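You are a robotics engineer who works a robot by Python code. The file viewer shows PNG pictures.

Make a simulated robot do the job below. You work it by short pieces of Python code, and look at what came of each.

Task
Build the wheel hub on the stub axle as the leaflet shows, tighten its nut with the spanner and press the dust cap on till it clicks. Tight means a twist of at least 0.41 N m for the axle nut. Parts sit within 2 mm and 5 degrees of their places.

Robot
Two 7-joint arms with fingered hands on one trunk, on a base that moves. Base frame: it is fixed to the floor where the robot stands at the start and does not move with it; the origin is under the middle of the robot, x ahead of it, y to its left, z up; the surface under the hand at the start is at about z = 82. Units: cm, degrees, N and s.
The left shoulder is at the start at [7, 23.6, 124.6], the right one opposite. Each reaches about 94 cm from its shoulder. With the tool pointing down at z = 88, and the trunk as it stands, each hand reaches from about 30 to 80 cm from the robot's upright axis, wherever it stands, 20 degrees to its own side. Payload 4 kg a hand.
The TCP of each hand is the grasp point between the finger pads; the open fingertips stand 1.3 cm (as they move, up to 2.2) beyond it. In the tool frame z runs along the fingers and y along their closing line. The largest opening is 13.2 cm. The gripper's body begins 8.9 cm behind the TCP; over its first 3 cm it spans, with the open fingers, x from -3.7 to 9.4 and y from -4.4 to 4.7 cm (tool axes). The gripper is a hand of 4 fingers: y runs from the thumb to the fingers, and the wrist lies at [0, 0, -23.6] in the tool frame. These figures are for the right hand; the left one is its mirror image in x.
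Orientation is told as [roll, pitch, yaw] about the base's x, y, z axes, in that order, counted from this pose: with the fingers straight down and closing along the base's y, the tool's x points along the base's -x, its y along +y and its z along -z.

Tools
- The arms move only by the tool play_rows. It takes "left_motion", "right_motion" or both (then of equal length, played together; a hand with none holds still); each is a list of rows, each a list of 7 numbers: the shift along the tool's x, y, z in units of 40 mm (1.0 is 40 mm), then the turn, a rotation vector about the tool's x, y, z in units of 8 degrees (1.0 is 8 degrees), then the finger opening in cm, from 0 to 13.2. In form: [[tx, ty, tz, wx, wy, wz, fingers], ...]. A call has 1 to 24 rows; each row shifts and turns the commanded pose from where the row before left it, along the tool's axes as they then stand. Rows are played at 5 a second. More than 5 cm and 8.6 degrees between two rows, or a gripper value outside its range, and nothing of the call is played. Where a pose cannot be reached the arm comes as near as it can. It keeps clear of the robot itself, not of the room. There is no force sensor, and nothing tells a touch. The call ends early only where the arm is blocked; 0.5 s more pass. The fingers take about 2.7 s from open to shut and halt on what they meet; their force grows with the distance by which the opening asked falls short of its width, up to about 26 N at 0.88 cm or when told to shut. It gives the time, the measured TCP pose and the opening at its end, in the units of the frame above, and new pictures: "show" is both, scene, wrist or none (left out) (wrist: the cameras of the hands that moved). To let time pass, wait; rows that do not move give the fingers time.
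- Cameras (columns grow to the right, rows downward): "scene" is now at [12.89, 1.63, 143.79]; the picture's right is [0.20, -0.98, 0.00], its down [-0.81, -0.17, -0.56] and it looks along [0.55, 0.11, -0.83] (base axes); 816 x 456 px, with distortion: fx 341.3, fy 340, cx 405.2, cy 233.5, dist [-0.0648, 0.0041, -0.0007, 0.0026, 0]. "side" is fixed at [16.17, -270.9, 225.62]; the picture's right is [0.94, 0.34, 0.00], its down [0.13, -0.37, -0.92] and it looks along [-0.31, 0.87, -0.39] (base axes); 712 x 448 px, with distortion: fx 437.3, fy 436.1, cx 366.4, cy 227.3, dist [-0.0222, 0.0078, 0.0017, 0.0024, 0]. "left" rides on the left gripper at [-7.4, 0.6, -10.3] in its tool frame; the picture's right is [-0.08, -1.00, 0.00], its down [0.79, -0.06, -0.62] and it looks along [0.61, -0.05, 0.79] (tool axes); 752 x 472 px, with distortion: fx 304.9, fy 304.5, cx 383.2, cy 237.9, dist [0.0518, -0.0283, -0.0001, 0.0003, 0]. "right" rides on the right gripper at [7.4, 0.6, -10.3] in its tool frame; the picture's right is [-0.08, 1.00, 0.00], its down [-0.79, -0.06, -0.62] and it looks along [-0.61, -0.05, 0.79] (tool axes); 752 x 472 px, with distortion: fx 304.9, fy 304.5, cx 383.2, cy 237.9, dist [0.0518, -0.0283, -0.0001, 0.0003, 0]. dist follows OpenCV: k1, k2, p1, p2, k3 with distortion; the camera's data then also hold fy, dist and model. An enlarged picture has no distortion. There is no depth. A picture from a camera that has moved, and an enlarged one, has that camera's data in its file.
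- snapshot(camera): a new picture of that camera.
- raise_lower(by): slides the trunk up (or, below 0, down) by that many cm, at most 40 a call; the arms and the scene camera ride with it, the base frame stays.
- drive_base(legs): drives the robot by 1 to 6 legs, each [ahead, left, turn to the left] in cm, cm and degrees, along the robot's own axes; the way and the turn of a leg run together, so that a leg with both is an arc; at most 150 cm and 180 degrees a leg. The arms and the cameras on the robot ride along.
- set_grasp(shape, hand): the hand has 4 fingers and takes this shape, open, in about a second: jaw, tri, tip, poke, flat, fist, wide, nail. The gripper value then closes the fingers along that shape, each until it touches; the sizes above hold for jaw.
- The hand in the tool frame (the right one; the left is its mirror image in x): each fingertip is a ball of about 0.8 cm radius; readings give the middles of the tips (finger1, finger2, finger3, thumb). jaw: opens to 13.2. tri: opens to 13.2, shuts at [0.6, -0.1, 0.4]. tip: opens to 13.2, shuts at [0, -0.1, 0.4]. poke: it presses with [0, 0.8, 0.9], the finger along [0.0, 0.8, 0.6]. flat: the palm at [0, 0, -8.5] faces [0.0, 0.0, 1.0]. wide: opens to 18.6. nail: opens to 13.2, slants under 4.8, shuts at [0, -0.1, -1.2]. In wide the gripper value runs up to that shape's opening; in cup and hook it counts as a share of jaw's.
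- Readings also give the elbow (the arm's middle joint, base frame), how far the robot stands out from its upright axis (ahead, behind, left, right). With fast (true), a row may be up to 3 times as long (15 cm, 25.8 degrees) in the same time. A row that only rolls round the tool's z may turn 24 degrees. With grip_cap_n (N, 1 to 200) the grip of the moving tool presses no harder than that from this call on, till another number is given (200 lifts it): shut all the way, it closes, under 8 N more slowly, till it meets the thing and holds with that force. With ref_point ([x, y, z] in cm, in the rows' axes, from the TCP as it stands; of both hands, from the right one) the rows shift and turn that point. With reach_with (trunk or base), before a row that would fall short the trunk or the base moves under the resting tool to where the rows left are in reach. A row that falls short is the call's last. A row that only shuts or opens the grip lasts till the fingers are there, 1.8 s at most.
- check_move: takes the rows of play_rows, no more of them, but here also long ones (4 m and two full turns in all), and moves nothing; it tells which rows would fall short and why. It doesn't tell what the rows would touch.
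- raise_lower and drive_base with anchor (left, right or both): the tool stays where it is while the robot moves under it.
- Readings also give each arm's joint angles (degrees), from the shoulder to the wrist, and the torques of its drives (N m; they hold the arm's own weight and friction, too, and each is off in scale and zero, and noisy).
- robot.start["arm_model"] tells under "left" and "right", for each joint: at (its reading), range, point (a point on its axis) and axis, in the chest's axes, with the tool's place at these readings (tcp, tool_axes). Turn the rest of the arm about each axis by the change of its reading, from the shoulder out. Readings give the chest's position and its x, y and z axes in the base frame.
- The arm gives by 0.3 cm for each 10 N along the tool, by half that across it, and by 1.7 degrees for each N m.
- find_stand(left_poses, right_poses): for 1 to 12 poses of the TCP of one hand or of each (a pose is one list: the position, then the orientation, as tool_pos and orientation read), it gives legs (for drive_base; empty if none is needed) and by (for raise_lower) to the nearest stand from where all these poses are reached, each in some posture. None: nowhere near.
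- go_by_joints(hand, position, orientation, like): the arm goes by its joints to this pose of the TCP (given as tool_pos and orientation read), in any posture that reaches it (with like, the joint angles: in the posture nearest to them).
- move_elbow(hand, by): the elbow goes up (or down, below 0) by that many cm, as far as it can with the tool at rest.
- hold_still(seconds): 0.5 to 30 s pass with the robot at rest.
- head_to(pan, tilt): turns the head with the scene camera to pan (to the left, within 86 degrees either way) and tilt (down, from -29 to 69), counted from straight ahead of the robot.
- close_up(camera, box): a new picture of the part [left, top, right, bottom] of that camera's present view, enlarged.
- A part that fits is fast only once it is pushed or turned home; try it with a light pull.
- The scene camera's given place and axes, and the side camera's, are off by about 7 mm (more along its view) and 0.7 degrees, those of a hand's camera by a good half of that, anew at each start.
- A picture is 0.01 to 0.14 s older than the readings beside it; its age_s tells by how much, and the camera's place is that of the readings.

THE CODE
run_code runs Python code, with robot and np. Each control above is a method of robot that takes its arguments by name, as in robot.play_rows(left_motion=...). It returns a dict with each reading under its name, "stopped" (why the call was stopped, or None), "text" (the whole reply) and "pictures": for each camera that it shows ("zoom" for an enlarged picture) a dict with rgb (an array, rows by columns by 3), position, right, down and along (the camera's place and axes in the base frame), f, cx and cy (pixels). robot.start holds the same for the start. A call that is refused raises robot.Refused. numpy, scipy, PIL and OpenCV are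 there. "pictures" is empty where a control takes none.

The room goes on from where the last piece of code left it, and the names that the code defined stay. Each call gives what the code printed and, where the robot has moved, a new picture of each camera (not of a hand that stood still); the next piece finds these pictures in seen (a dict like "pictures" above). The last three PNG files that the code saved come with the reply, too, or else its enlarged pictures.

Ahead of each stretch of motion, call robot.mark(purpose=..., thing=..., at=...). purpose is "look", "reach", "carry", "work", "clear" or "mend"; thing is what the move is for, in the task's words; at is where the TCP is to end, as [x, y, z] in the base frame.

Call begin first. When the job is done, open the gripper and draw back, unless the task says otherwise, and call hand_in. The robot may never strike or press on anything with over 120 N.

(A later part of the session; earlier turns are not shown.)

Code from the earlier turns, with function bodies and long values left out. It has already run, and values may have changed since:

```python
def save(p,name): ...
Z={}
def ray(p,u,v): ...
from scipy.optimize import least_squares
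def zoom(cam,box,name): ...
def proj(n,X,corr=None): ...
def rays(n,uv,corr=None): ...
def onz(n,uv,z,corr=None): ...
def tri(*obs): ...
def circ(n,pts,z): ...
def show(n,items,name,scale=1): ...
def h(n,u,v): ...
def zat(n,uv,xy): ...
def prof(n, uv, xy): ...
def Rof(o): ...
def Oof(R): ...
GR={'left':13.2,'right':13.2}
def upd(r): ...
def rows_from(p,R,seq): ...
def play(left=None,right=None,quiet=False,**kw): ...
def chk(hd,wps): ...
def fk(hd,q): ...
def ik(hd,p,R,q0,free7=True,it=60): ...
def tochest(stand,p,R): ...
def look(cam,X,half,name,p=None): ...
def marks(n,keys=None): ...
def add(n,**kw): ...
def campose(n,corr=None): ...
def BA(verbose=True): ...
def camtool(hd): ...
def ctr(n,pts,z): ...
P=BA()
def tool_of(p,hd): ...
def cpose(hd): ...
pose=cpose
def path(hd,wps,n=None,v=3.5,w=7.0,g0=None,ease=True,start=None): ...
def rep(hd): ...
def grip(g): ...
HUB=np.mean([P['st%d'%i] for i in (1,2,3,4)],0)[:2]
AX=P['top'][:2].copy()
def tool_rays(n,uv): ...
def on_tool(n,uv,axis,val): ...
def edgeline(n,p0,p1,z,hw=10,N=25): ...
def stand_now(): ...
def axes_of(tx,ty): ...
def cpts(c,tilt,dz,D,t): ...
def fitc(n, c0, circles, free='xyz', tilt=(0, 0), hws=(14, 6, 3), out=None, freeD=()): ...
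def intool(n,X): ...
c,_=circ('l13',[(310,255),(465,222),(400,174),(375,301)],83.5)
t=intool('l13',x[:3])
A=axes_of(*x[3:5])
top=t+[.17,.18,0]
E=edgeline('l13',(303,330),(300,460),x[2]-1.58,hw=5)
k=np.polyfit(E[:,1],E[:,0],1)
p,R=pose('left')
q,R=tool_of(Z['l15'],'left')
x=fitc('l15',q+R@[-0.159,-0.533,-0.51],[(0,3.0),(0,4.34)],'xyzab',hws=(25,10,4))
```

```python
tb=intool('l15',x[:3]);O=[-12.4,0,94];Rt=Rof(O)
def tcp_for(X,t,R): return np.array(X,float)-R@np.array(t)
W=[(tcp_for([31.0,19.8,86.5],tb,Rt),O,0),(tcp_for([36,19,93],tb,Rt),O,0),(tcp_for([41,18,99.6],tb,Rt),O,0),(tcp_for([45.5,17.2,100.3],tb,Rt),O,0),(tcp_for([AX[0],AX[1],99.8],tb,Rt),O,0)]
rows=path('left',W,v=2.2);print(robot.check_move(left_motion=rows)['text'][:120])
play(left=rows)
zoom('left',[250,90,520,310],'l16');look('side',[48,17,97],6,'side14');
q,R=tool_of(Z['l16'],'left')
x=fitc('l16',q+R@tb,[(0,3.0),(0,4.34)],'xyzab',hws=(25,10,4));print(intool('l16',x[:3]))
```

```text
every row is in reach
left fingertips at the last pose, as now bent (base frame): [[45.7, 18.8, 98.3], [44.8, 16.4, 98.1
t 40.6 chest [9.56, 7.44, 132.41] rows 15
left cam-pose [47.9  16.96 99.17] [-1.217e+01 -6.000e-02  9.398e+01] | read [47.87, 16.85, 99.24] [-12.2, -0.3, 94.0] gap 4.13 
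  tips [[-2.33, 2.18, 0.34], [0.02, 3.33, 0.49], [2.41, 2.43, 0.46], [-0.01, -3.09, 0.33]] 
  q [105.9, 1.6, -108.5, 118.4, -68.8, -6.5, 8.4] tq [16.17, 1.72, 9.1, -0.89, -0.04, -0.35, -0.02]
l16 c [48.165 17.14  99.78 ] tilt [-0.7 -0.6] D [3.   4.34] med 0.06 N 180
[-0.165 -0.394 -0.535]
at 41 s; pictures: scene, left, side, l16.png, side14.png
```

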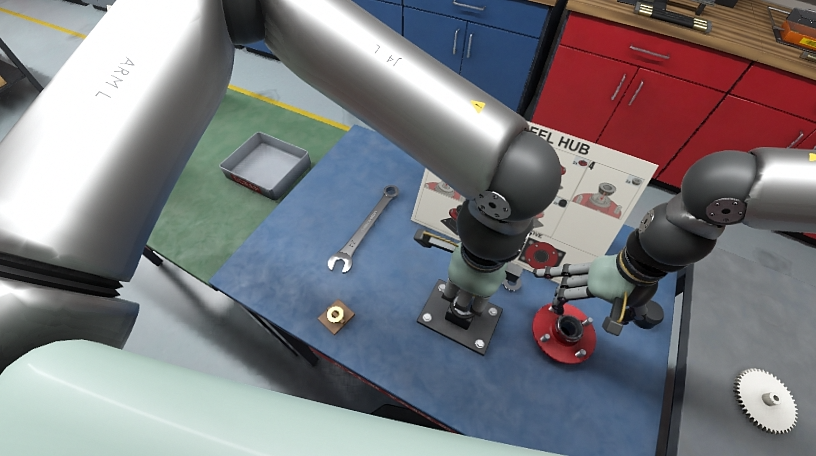

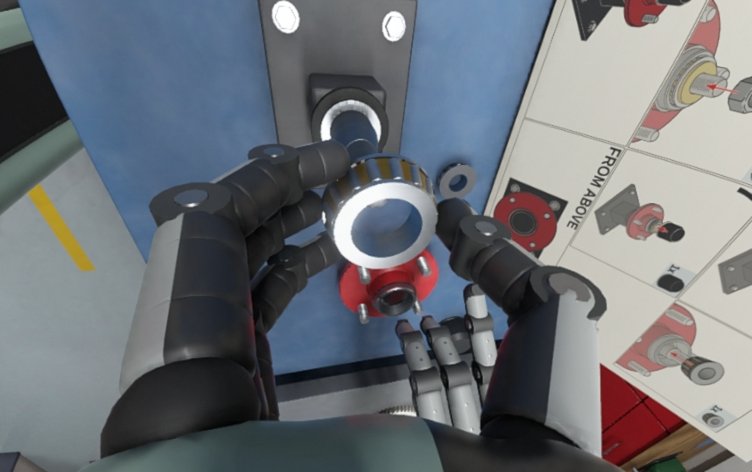

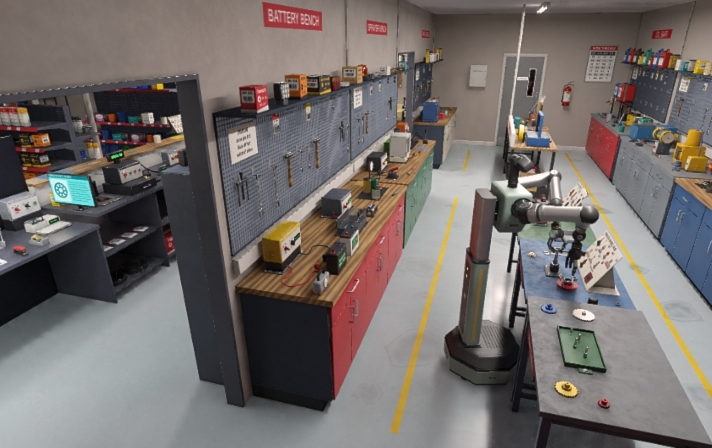

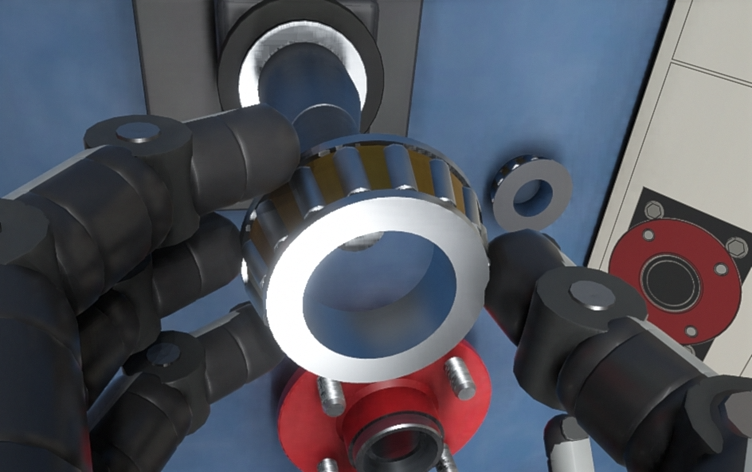

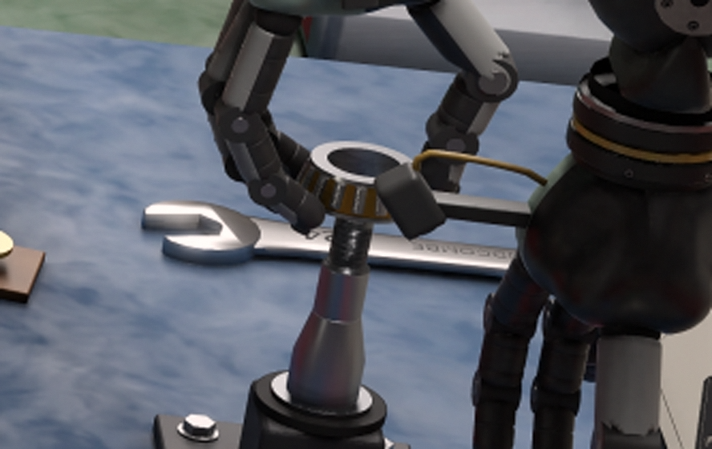

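```python
xa=fitc('l16',[AX[0],AX[1],88.42],[(0,4.2,[(-30,200)])],'xy',freeD=[0],out='a.png')
dxy=xa[:2]-x[:2];print(dxy)
p,R=pose('left')
play(left=path('left',[(p+[dxy[0],dxy[1],-1.2],[-12.3,0.2,94],0),(p+[dxy[0],dxy[1],-6.8],[-12.3,0.2,94],0)],v=1.5))
zoom('left',[260,130,530,380],'l17');look('side',[48,17,93],6,'side15');
q,R=tool_of(Z['l17'],'left')
x=fitc('l17',q+R@tb,[(0,3.0,[(-20,200)]),(0,4.34,[(-20,200)])],'xyzab',hws=(14,6,3));print(intool('l17',x[:3]))
show('l17',[(AX[0],AX[1],97.11,1.35),(AX[0],AX[1],94.55,2.0),(*x[:3],3.0)],'b.png')
```

```text
l16 c [48.227 17.11  88.42 ] tilt [0. 0.] D [4.139] med 0.21 N 57
[ 0.06241166 -0.03023639]
t 42.5 chest [9.55, 7.48, 132.39] rows 7
left cam-pose [48.26 16.75 92.33] [-1.245e+01  7.000e-02  9.400e+01] | read [48.02, 16.59, 92.52] [-12.4, 0.1, 93.9] gap 4.04 
  tips [[-2.28, 2.17, 0.53], [0.02, 3.33, 0.49], [2.41, 2.43, 0.46], [-0.04, -3.22, 0.37]] 
  q [98.8, -0.9, -115.6, 113.8, -64.2, -14.5, 5.5] tq [16.51, 0.87, 9.44, -0.34, 0.34, -0.33, -0.04]
l17 c [48.54  16.953 92.9  ] tilt [-0.8 -0.7] D [3.   4.34] med 0.11 N 111
[-0.182 -0.412 -0.49 ]
at 42 s; pictures: scene, left, side, l17.png, side15.png, b.png
```

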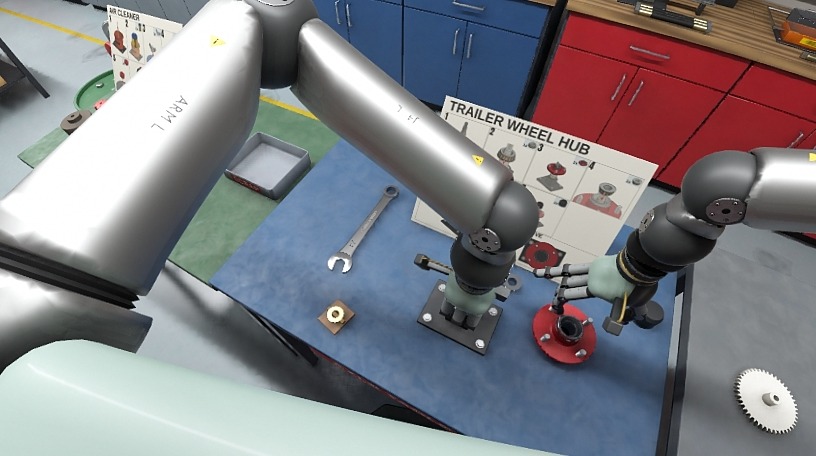

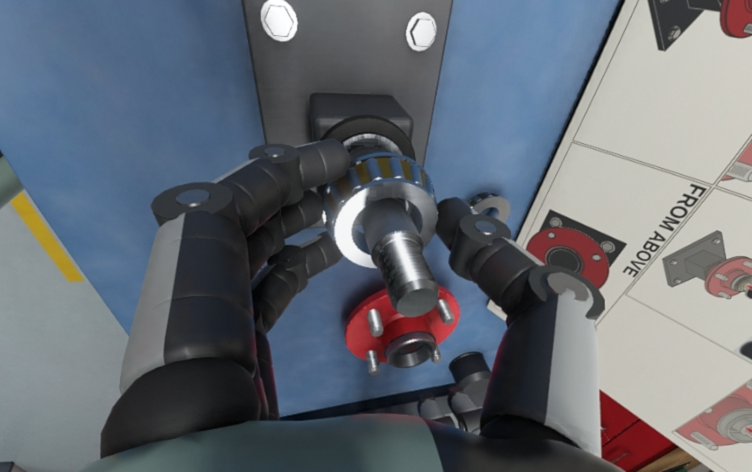

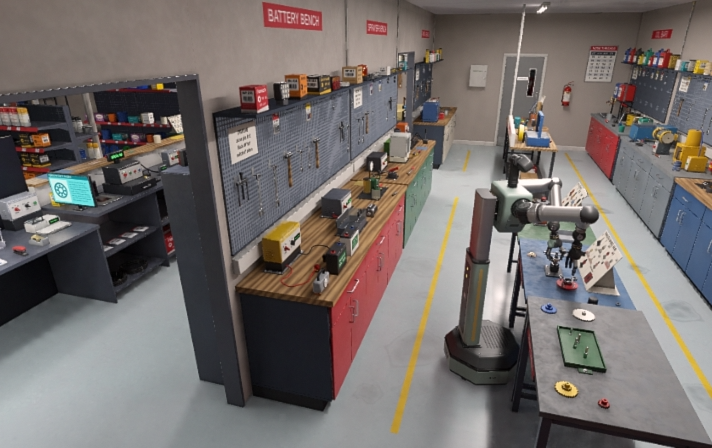

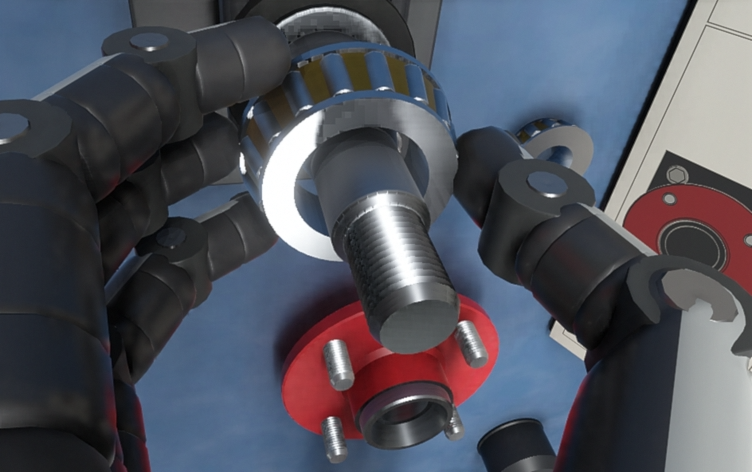

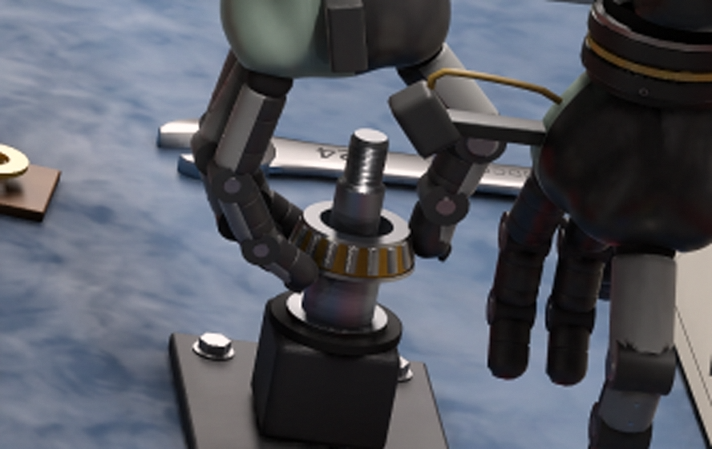

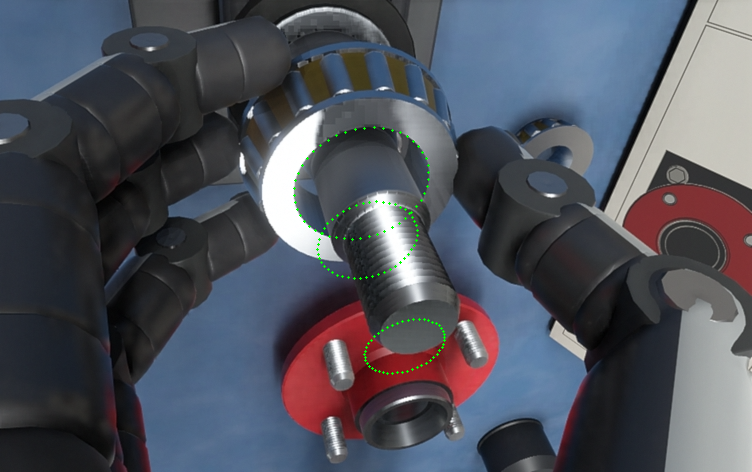

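```python
c,D=circ('l17',[(379,335),(456,318),(420,300),(410,353)],97.11);print(c,D)
xa=fitc('l17',[*c,97.11],[(0,1.35)],'xy',freeD=[0],hws=(6,3))
xb=fitc('l17',[*c,88.42],[(0,4.14,[(40,120)])],'xy',hws=(10,4))
xc=fitc('l17',[*c,97.11],[(0,1.35),(88.42-97.11,4.14,[(40,120)]),(94.5-97.11,2.0,[(0,170)])],'xyz',freeD=[0],hws=(8,3),out='a.png')
zoom('left',[200,0,480,150],'l18');marks('l18')
```

```text
[48.4  17.32] 1.28
l17 c [48.419 17.307 97.11 ] tilt [0. 0.] D [1.302] med 0.14 N 90
l17 c [48.441 17.188 88.42 ] tilt [0. 0.] D [4.14] med 0.11 N 18
l17 c [48.496 17.148 96.984] tilt [0. 0.] D [1.333 4.14  2.   ] med 0.24 N 125
l18 {'bnl': [197.0, 109.0], 'bfl': [588.0, 137.0]}
at 42 s; pictures: a.png, l18.png
```

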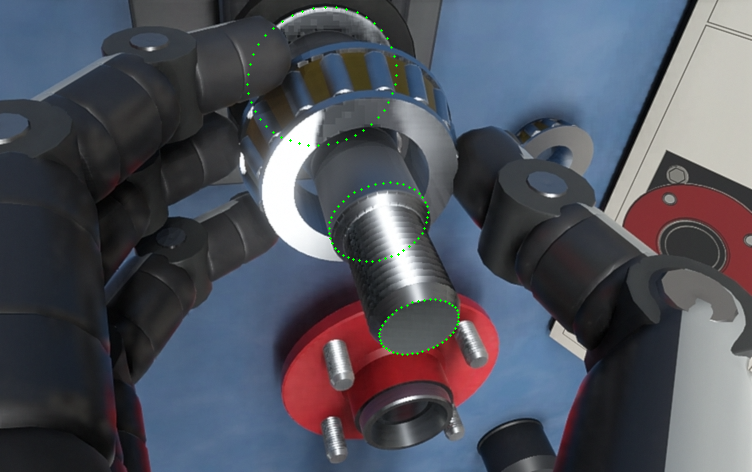

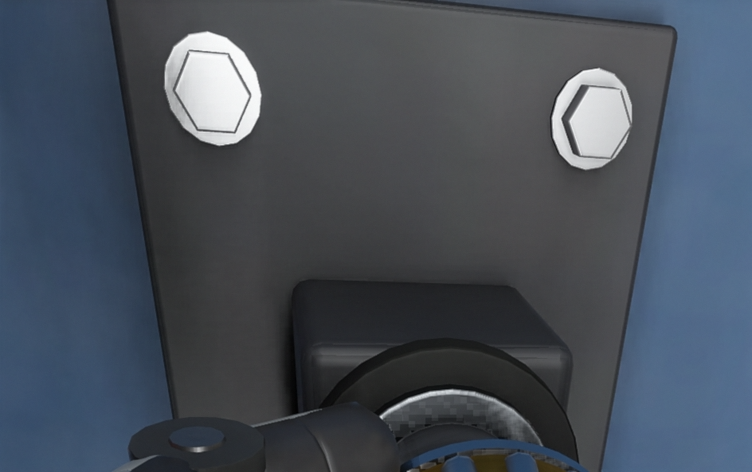

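```python
p,R=pose('left');d=np.array([-.06,.2,0])
play(left=rows_from(p,R,[(p+d+[0,0,-dz],R,0) for dz in (.4,.9,1.4,1.85,2.2,2.45)]),quiet=True)
rep('left')
robot.mark(purpose='clear',thing='inner bearing',at=[47.9,16.8,90])
play(left=grip(6.4))
zoom('left',[260,110,530,360],'l19');look('side',[48,17,91],5,'side16');
```

```text
left cam-pose [47.83 16.81 91.4 ] [-13.34   0.42  94.04] | read [47.65, 16.72, 91.48] [-13.3, 0.3, 94.0] gap 3.6 
  tips [[-2.27, 1.88, 0.46], [0.04, 3.14, 0.54], [2.28, 1.9, 0.43], [0.04, -2.6, 0.14]] 
  q [97.3, -0.7, -116.8, 113.4, -63.2, -16.8, 4.8] tq [6.87, -0.01, -0.38, -1.89, 1.06, 0.28, -0.1]
t 45.1 chest [9.62, 7.5, 132.28] rows 1
left cam-pose [48.1  16.96 90.01] [-12.42   0.22  93.94] | read [47.88, 16.83, 89.99] [-12.4, 0.1, 94.1] gap 6.38 
  tips [[-2.3, 4.0, 0.49], [0.03, 3.94, 0.47], [2.3, 4.03, 0.56], [-0.01, -4.14, 0.38]] 
  q [96.0, -1.0, -118.0, 112.0, -62.3, -17.1, 3.6] tq [16.07, 1.07, 8.69, -0.17, 0.05, -0.19, -0.04]
at 45 s; pictures: scene, left, side, l19.png, side16.png
```

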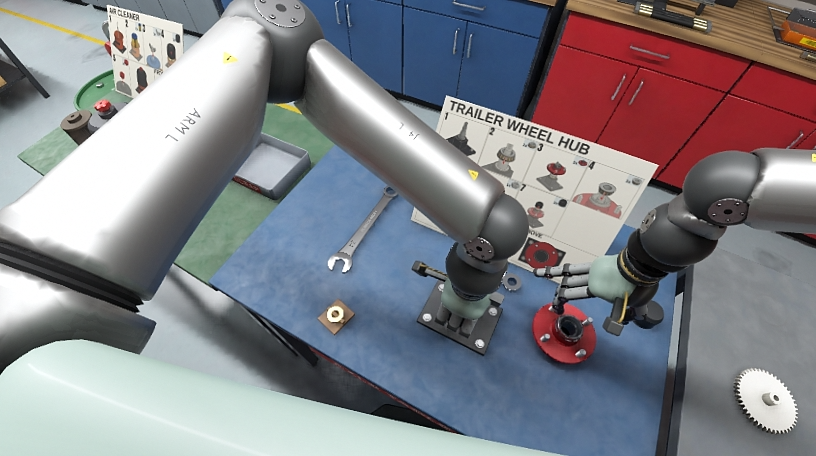

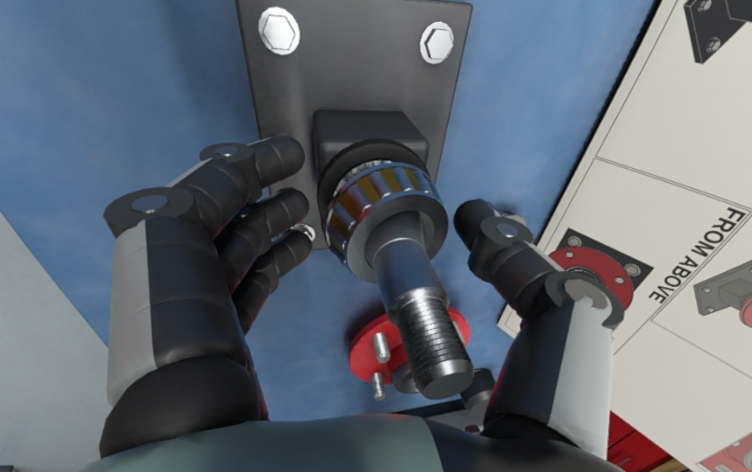

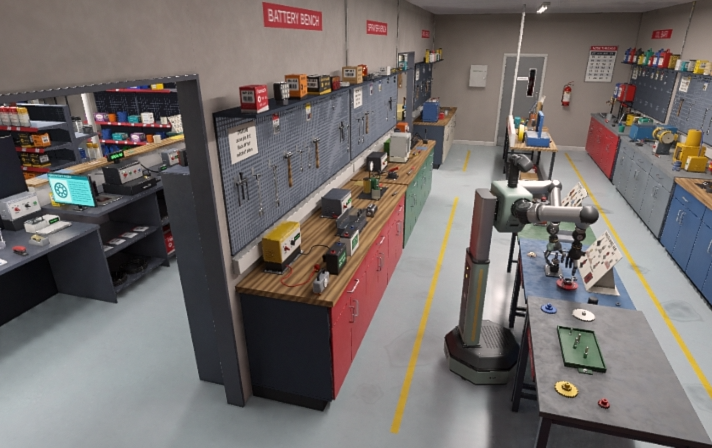

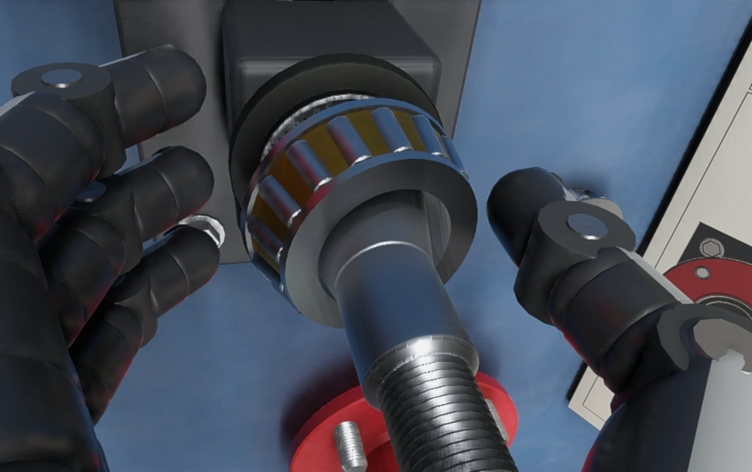

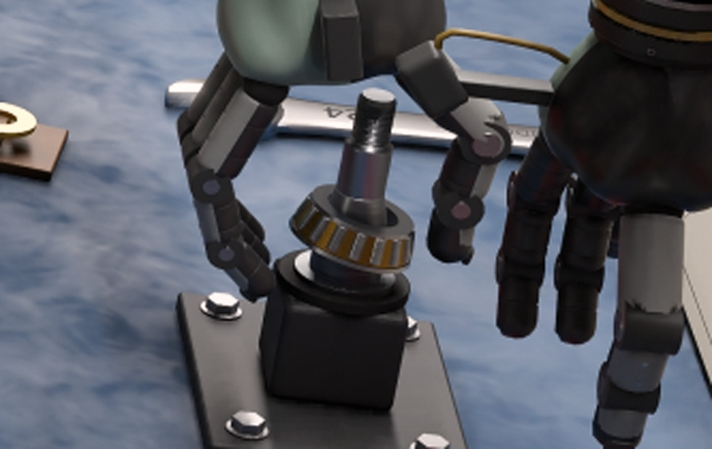

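```python
def fitpts(n,groups,x0):
    # groups: (dz,D,[(u,v)...]) hand-picked edge points
    T=np.linspace(0,2*np.pi,720)
    def f(x):
        r=[]
        for dz,D,pts in groups:
            uv=proj(n,cpts(x[:3],x[3:5],dz,D,T))
            for p in pts: r.append(np.linalg.norm(uv-p,axis=1).min())
        return np.array(r)
    s=least_squares(f,x0,diff_step=1e-4,x_scale=[.1,.1,.1,2,2]);print(s.x.round(2),s.fun.round(1));return s.x
x=fitpts('l19',[(0,4.34,[(410,158),(478,212),(286,275),(320,322),(450,270),(340,180)]),(0,3.0,[(400,189),(450,218),(319,268),(340,222)]),(-1.58,5.25,[(370,98),(243,235),(290,128),(440,120)])],[48.3,17.1,91,0.01,10])
x=fitc('l19',x[:3],[(0,3.0,[(-20,200)]),(0,4.34,[(-40,230)])],'xyzab',tilt=x[3:5],hws=(6,3),out='a.png');xbr=x.copy()
zoom('left',[370,270,510,420],'l20')
xb=fitc('l19',[48.3,17.1,88.35],[(0,4.14,[(70,170)])],'xy',hws=(10,4))
show('l20',[(48.35,17.15,97.0,1.333)],'b.png')
look('side',[48,17,91],3,'side17');
```

```text
[4.867e+01 1.722e+01 9.150e+01 9.000e-02 1.111e+01] [1.3 0.8 0.3 1.4 2.  3.  1.4 0.5 0.9 1.8 1.3 1.4 2.4 0.2]
l19 c [48.656 17.182 91.542] tilt [-1.1 10.2] D [3.   4.34] med 0.22 N 122
l19 c [48.431 17.097 88.35 ] tilt [0. 0.] D [4.14] med 0.17 N 21
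at 45 s; pictures: l20.png, b.png, side17.png
```

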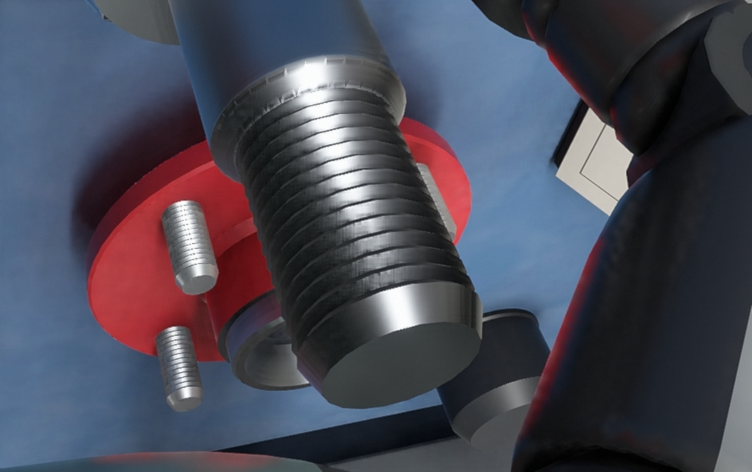

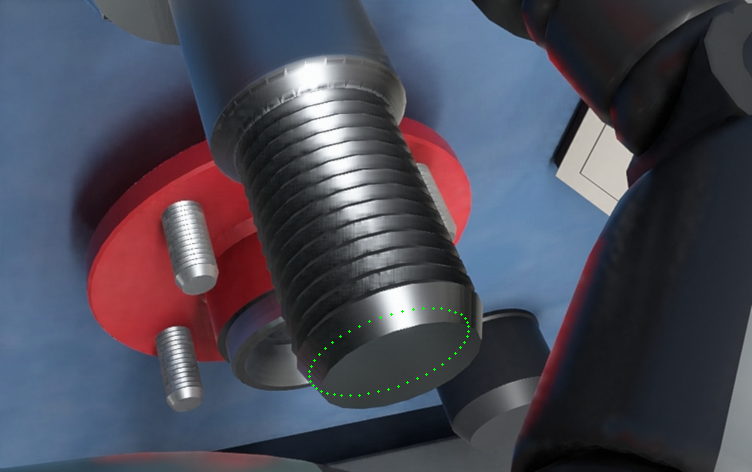

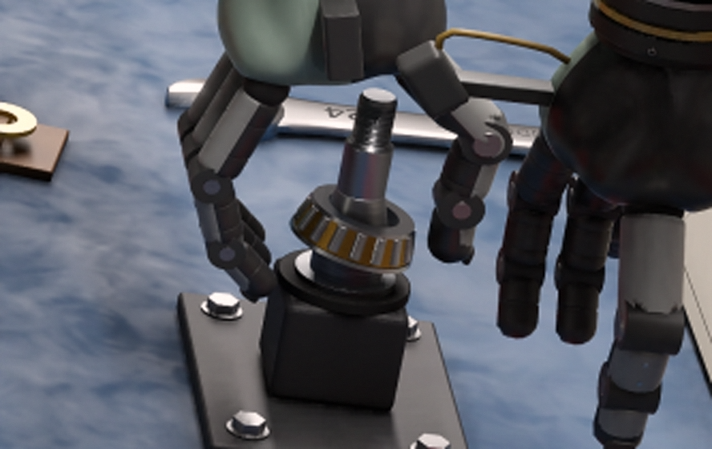

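```python
robot.mark(purpose='mend',thing='inner bearing (cocked on its journal; press it level and home)',at=[48.15,16.95,92.4])
p,R=tool_of(Z['l19'],'left');Rt=Rof([0,0,94]);c=np.array([48.40,17.13,0])-Rt@[-.17,-.28,0]
def at(z): return np.array([c[0],c[1],z])
rows=path('left',[(at(92.2),[-6,0,94],6.2),(at(93.7),[0,0,94],5.5)],start=(p,R),v=1.5)+grip(2.7)
rows+=rows_from(at(93.7),Rt,[(at(z),Rt,2.7) for z in (93.3,93.0,92.7,92.45)])
play(left=rows)
zoom('left',[260,90,530,340],'l21');look('side',[48,17,91],4,'side18');
```

```text
t 48.5 chest [9.6, 7.5, 132.28] rows 10
left cam-pose [48.18 17.03 92.29] [ 0.12  0.12 93.94] | read [48.09, 16.93, 92.36] [0.2, 0.0, 93.8] gap 2.65 
  tips [[-2.34, 2.19, 0.54], [0.0, 2.23, 0.44], [2.27, 2.06, 0.52], [0.02, -2.48, 0.36]] 
  q [97.4, 0.1, -113.7, 104.4, -65.3, 1.5, -4.0] tq [17.31, 1.55, 8.91, -0.07, 0.1, -0.05, -0.09]
at 49 s; pictures: scene, left, side, l21.png, side18.png
```

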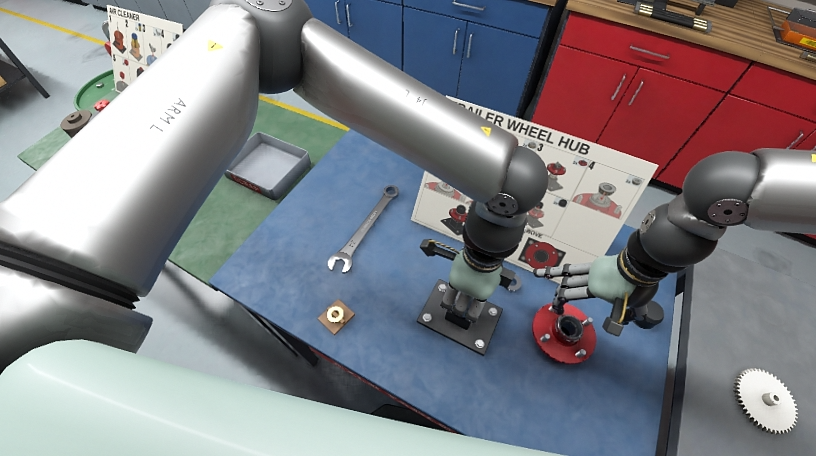

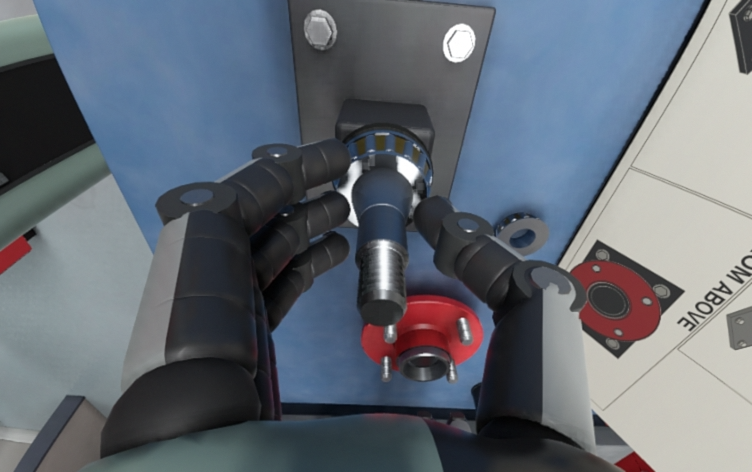

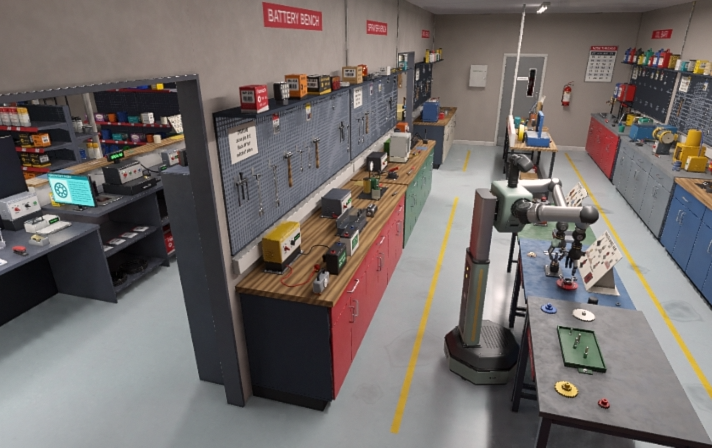

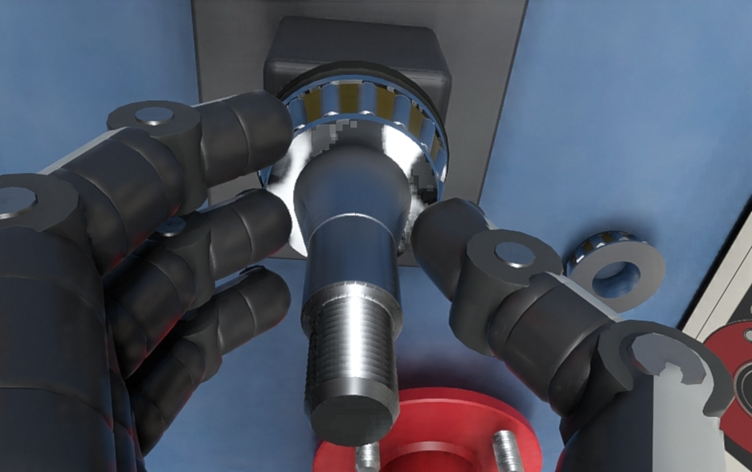

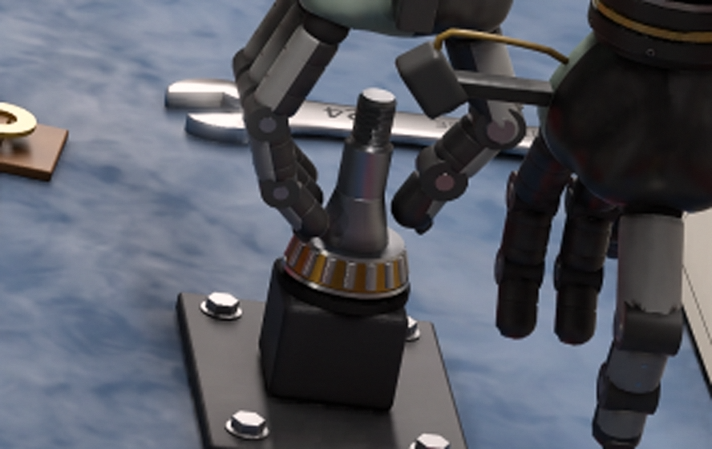

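```python
show('side18',[(AX[0],AX[1],88.42,5.25),(AX[0],AX[1],90.0,4.33),(AX[0],AX[1],97.11,1.33)],'a.png',2)
show('side14',[(AX[0],AX[1],88.42,4.14),(AX[0],AX[1],88.05,5.5)],'b.png',2)
c,D=circ('l21',[(311,420),(393,420),(352,395),(352,446)],97.05);print(c,D)
xc=fitc('l21',[*c,97.05],[(0,1.333),(92.2-97.11,2.0,[(40,140)]),(88.5-97.11,5.25,[(20,120)])],'xyz',freeD=[0],hws=(8,3),out='c.png')
zoom('left',[470,195,570,265],'l22');c,_=circ('l22',[proj('l22',cpts(P['outer'],(0,0),0,4.08,np.array([t])))[0] for t in (0,2,4)],83.3)
```

```text
[48.37 17.2 ] 1.3
l21 c [48.365 17.121 96.985] tilt [0. 0.] D [1.329 2.    5.25 ] med 0.13 N 125
at 49 s; pictures: b.png, c.png, l22.png
```

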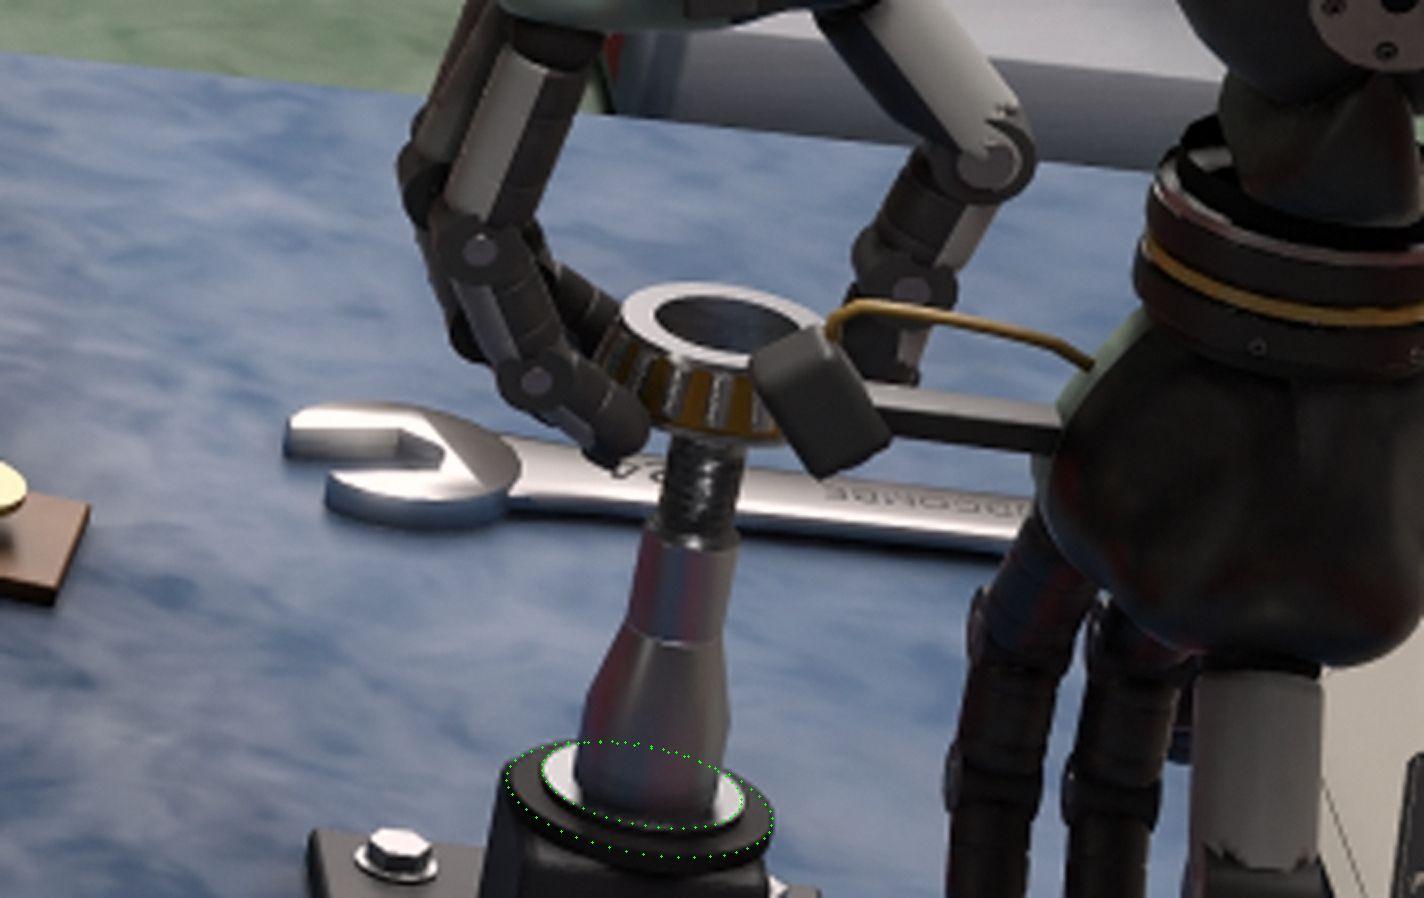

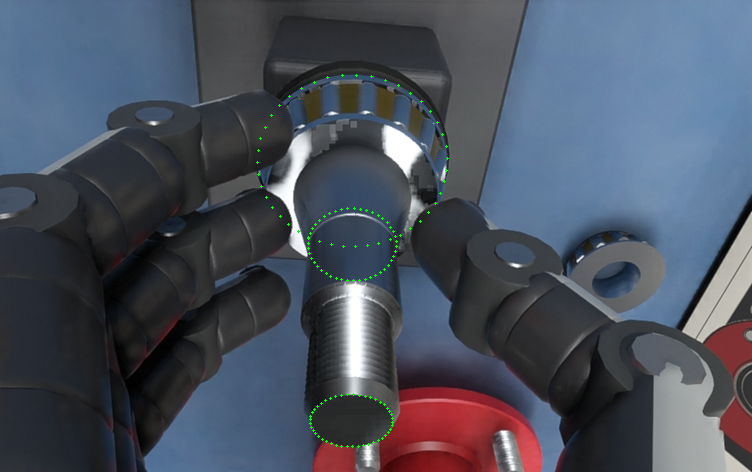

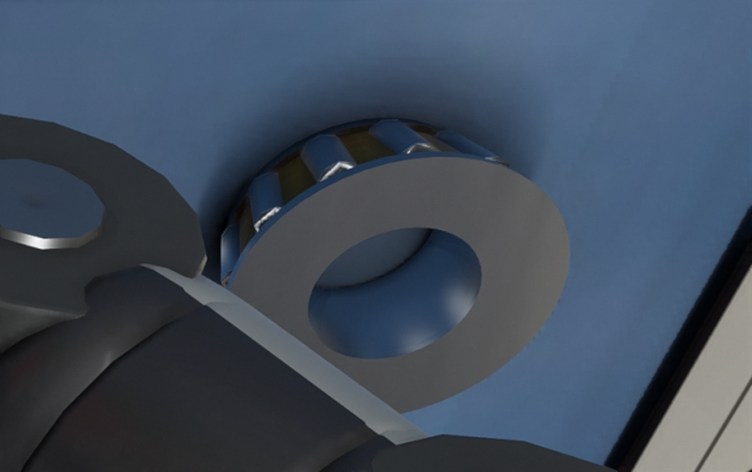

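View /workdir/runs/start0/a.png

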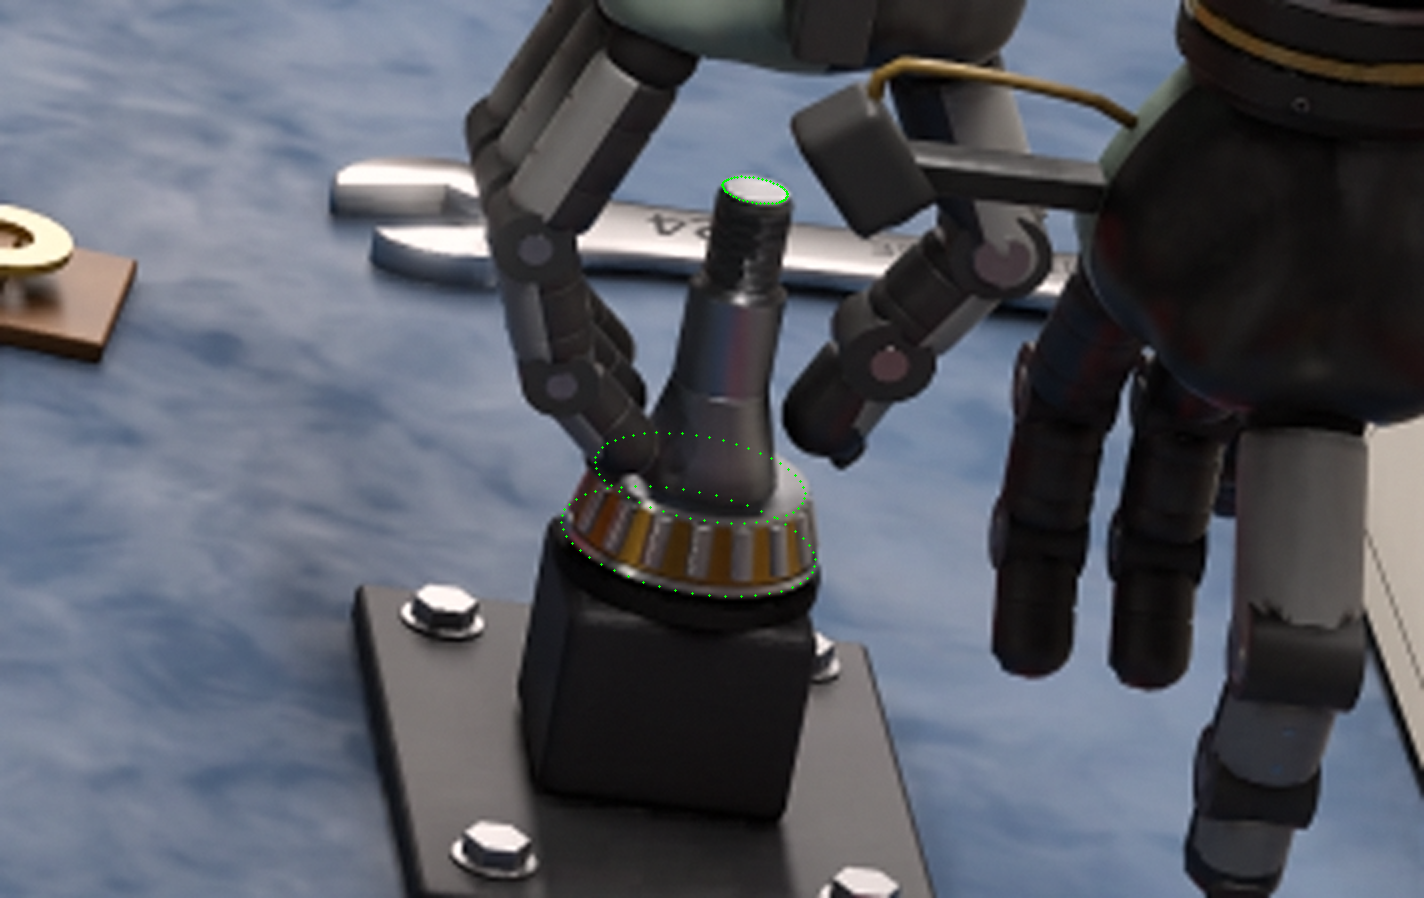

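```python
a=onz('s2_brg',[(151,73),(164,60),(238,153),(251,139)],83.2);print(a.round(2));d=(a[2]+a[3]-a[0]-a[1])[:2];print('rail dir',np.degrees(np.arctan2(d[1],d[0])))
a=onz('s_washer',[(308,188),(329,161),(486,257),(509,226)],83.2);print(a.round(2));d=(a[2]+a[3]-a[0]-a[1])[:2];print('rail dir',np.degrees(np.arctan2(d[1],d[0])))
zoom('right',[270,30,500,215],'r4');
for n in ['s_hub2','s2_hub','r4']:
    x=fitc(n,[HUB[0],HUB[1],87.7],[(0,4.75),(0,4.2)],'xy',freeD=[0,1],hws=(8,4,2),out='a.png')
x=fitc('r4',[HUB[0],HUB[1],84.95],[(0,12.3)],'xy',freeD=[0],hws=(10,4,2),out='b.png')
look('scene',[HUB[0],HUB[1],85],7,'s12');
```

```text
[[34.32 40.92 83.2 ]
 [34.99 40.85 83.2 ]
 [33.6  36.19 83.2 ]
 [34.28 36.12 83.2 ]]
rail dir -98.5843870325132
[[34.31 40.96 83.2 ]
 [35.01 40.83 83.2 ]
 [33.56 36.38 83.2 ]
 [34.35 36.21 83.2 ]]
rail dir -98.72468554822736
s_hub2 c [55.389 -2.469 87.7  ] tilt [0. 0.] D [4.723 4.154] med 0.09 N 178
s2_hub c [55.369 -2.529 87.7  ] tilt [0. 0.] D [4.714 4.156] med 0.06 N 180
r4 c [55.298 -2.496 87.7  ] tilt [0. 0.] D [4.908 4.166] med 0.43 N 178
r4 c [55.243 -2.489 84.95 ] tilt [0. 0.] D [12.275] med 0.04 N 69
at 49 s; pictures: a.png, b.png, s12.png
```

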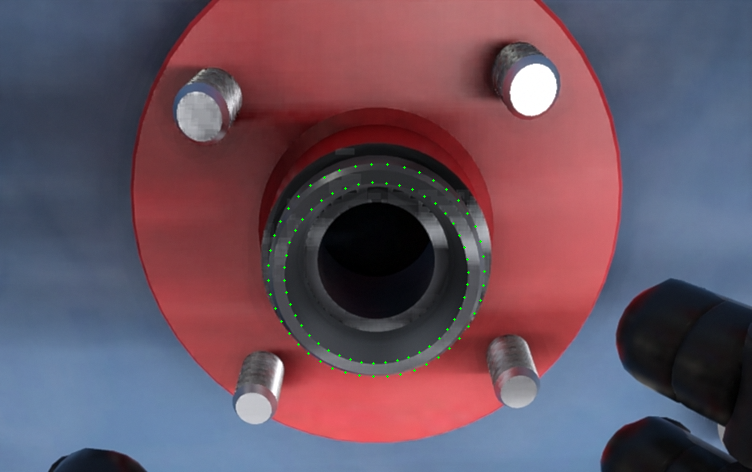

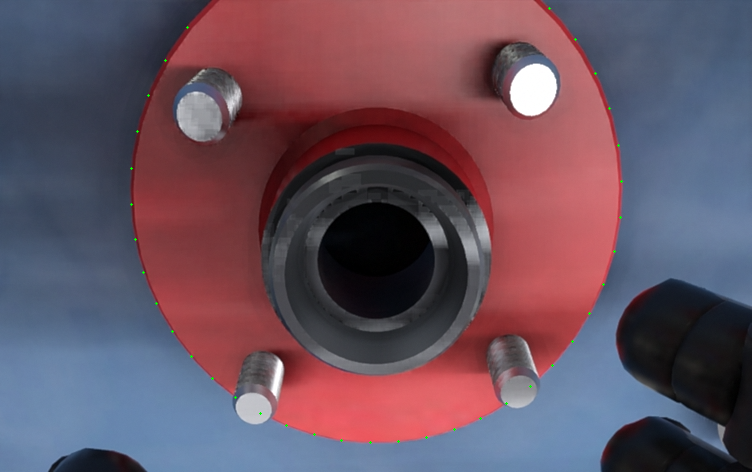

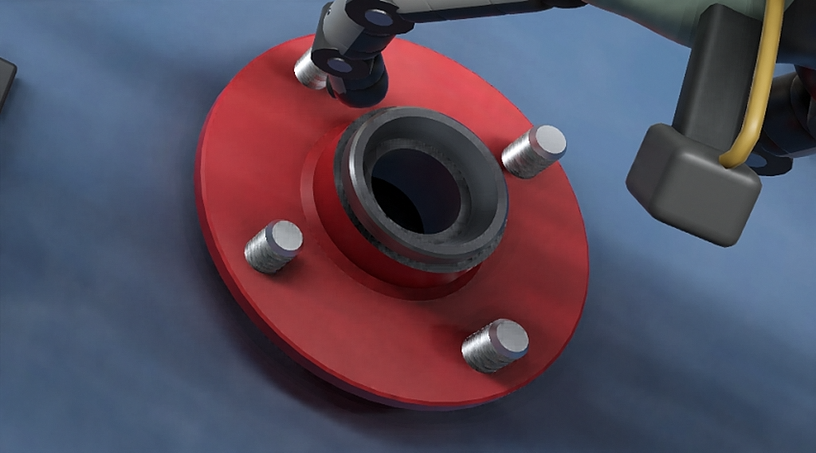

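```python
WA=P['washer']
robot.mark(purpose='clear',thing='inner bearing',at=[46.5,24,95])
upd(robot.set_grasp(shape='tip',hand='left'));GR['left']=13.2
Rh=Rof([0,0,5.9]);ph=np.array([55.27,-2.49,86.85])-Rh@[0.65,-.08,0]
robot.mark(purpose='reach',thing='hub (right hand), washer (left hand)',at=ph.tolist())
L=path('left',[([46.8,23,94.5],[0,0,91],11.5),([38,35,93],[0,0,84],7),([WA[0],WA[1],87.5],[0,0,81.4],5.0)],n=13)
Rr=path('right',[(ph+[0,0,3],[0,0,5.9],7.0),(ph,[0,0,5.9],6.6)],n=13)
play(L,Rr)
zoom('right',[230,90,540,340],'r5');zoom('left',[320,120,450,230],'l23')
```

```text
t 53.3 chest [9.53, 7.47, 132.59] rows 13
left cam-pose [34.35 38.35 87.63] [-1.100e-01  2.000e-02  8.168e+01] | read [34.08, 38.2, 87.59] [0.0, -0.1, 81.6] gap 5.05 
  tips [[-2.31, 10.15, -1.03], [-0.03, 3.21, 0.49], [2.27, 9.97, -0.95], [-0.05, -3.49, 0.38]] 
  q [94.7, 41.2, -127.3, 130.3, -60.4, -18.8, -36.2] tq [14.14, -0.73, 7.27, 2.08, 0.01, 0.04, -0.01]
right cam-pose [55.81 -2.43 86.94] [-0.04  0.01  6.14] | read [55.69, -2.34, 86.9] [0.0, 0.0, 6.1] gap 6.6 
  tips [[2.27, 4.05, 0.49], [-0.03, 4.08, 0.51], [-2.22, 9.7, -0.77], [0.02, -4.25, 0.43]] 
  q [93.6, 50.6, -124.4, 119.8, -60.8, -13.2, 79.8] tq [12.35, -0.91, 6.77, -0.11, 0.32, 0.07, -0.24]
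at 53 s; pictures: scene, right, left, side, r5.png, l23.png
```

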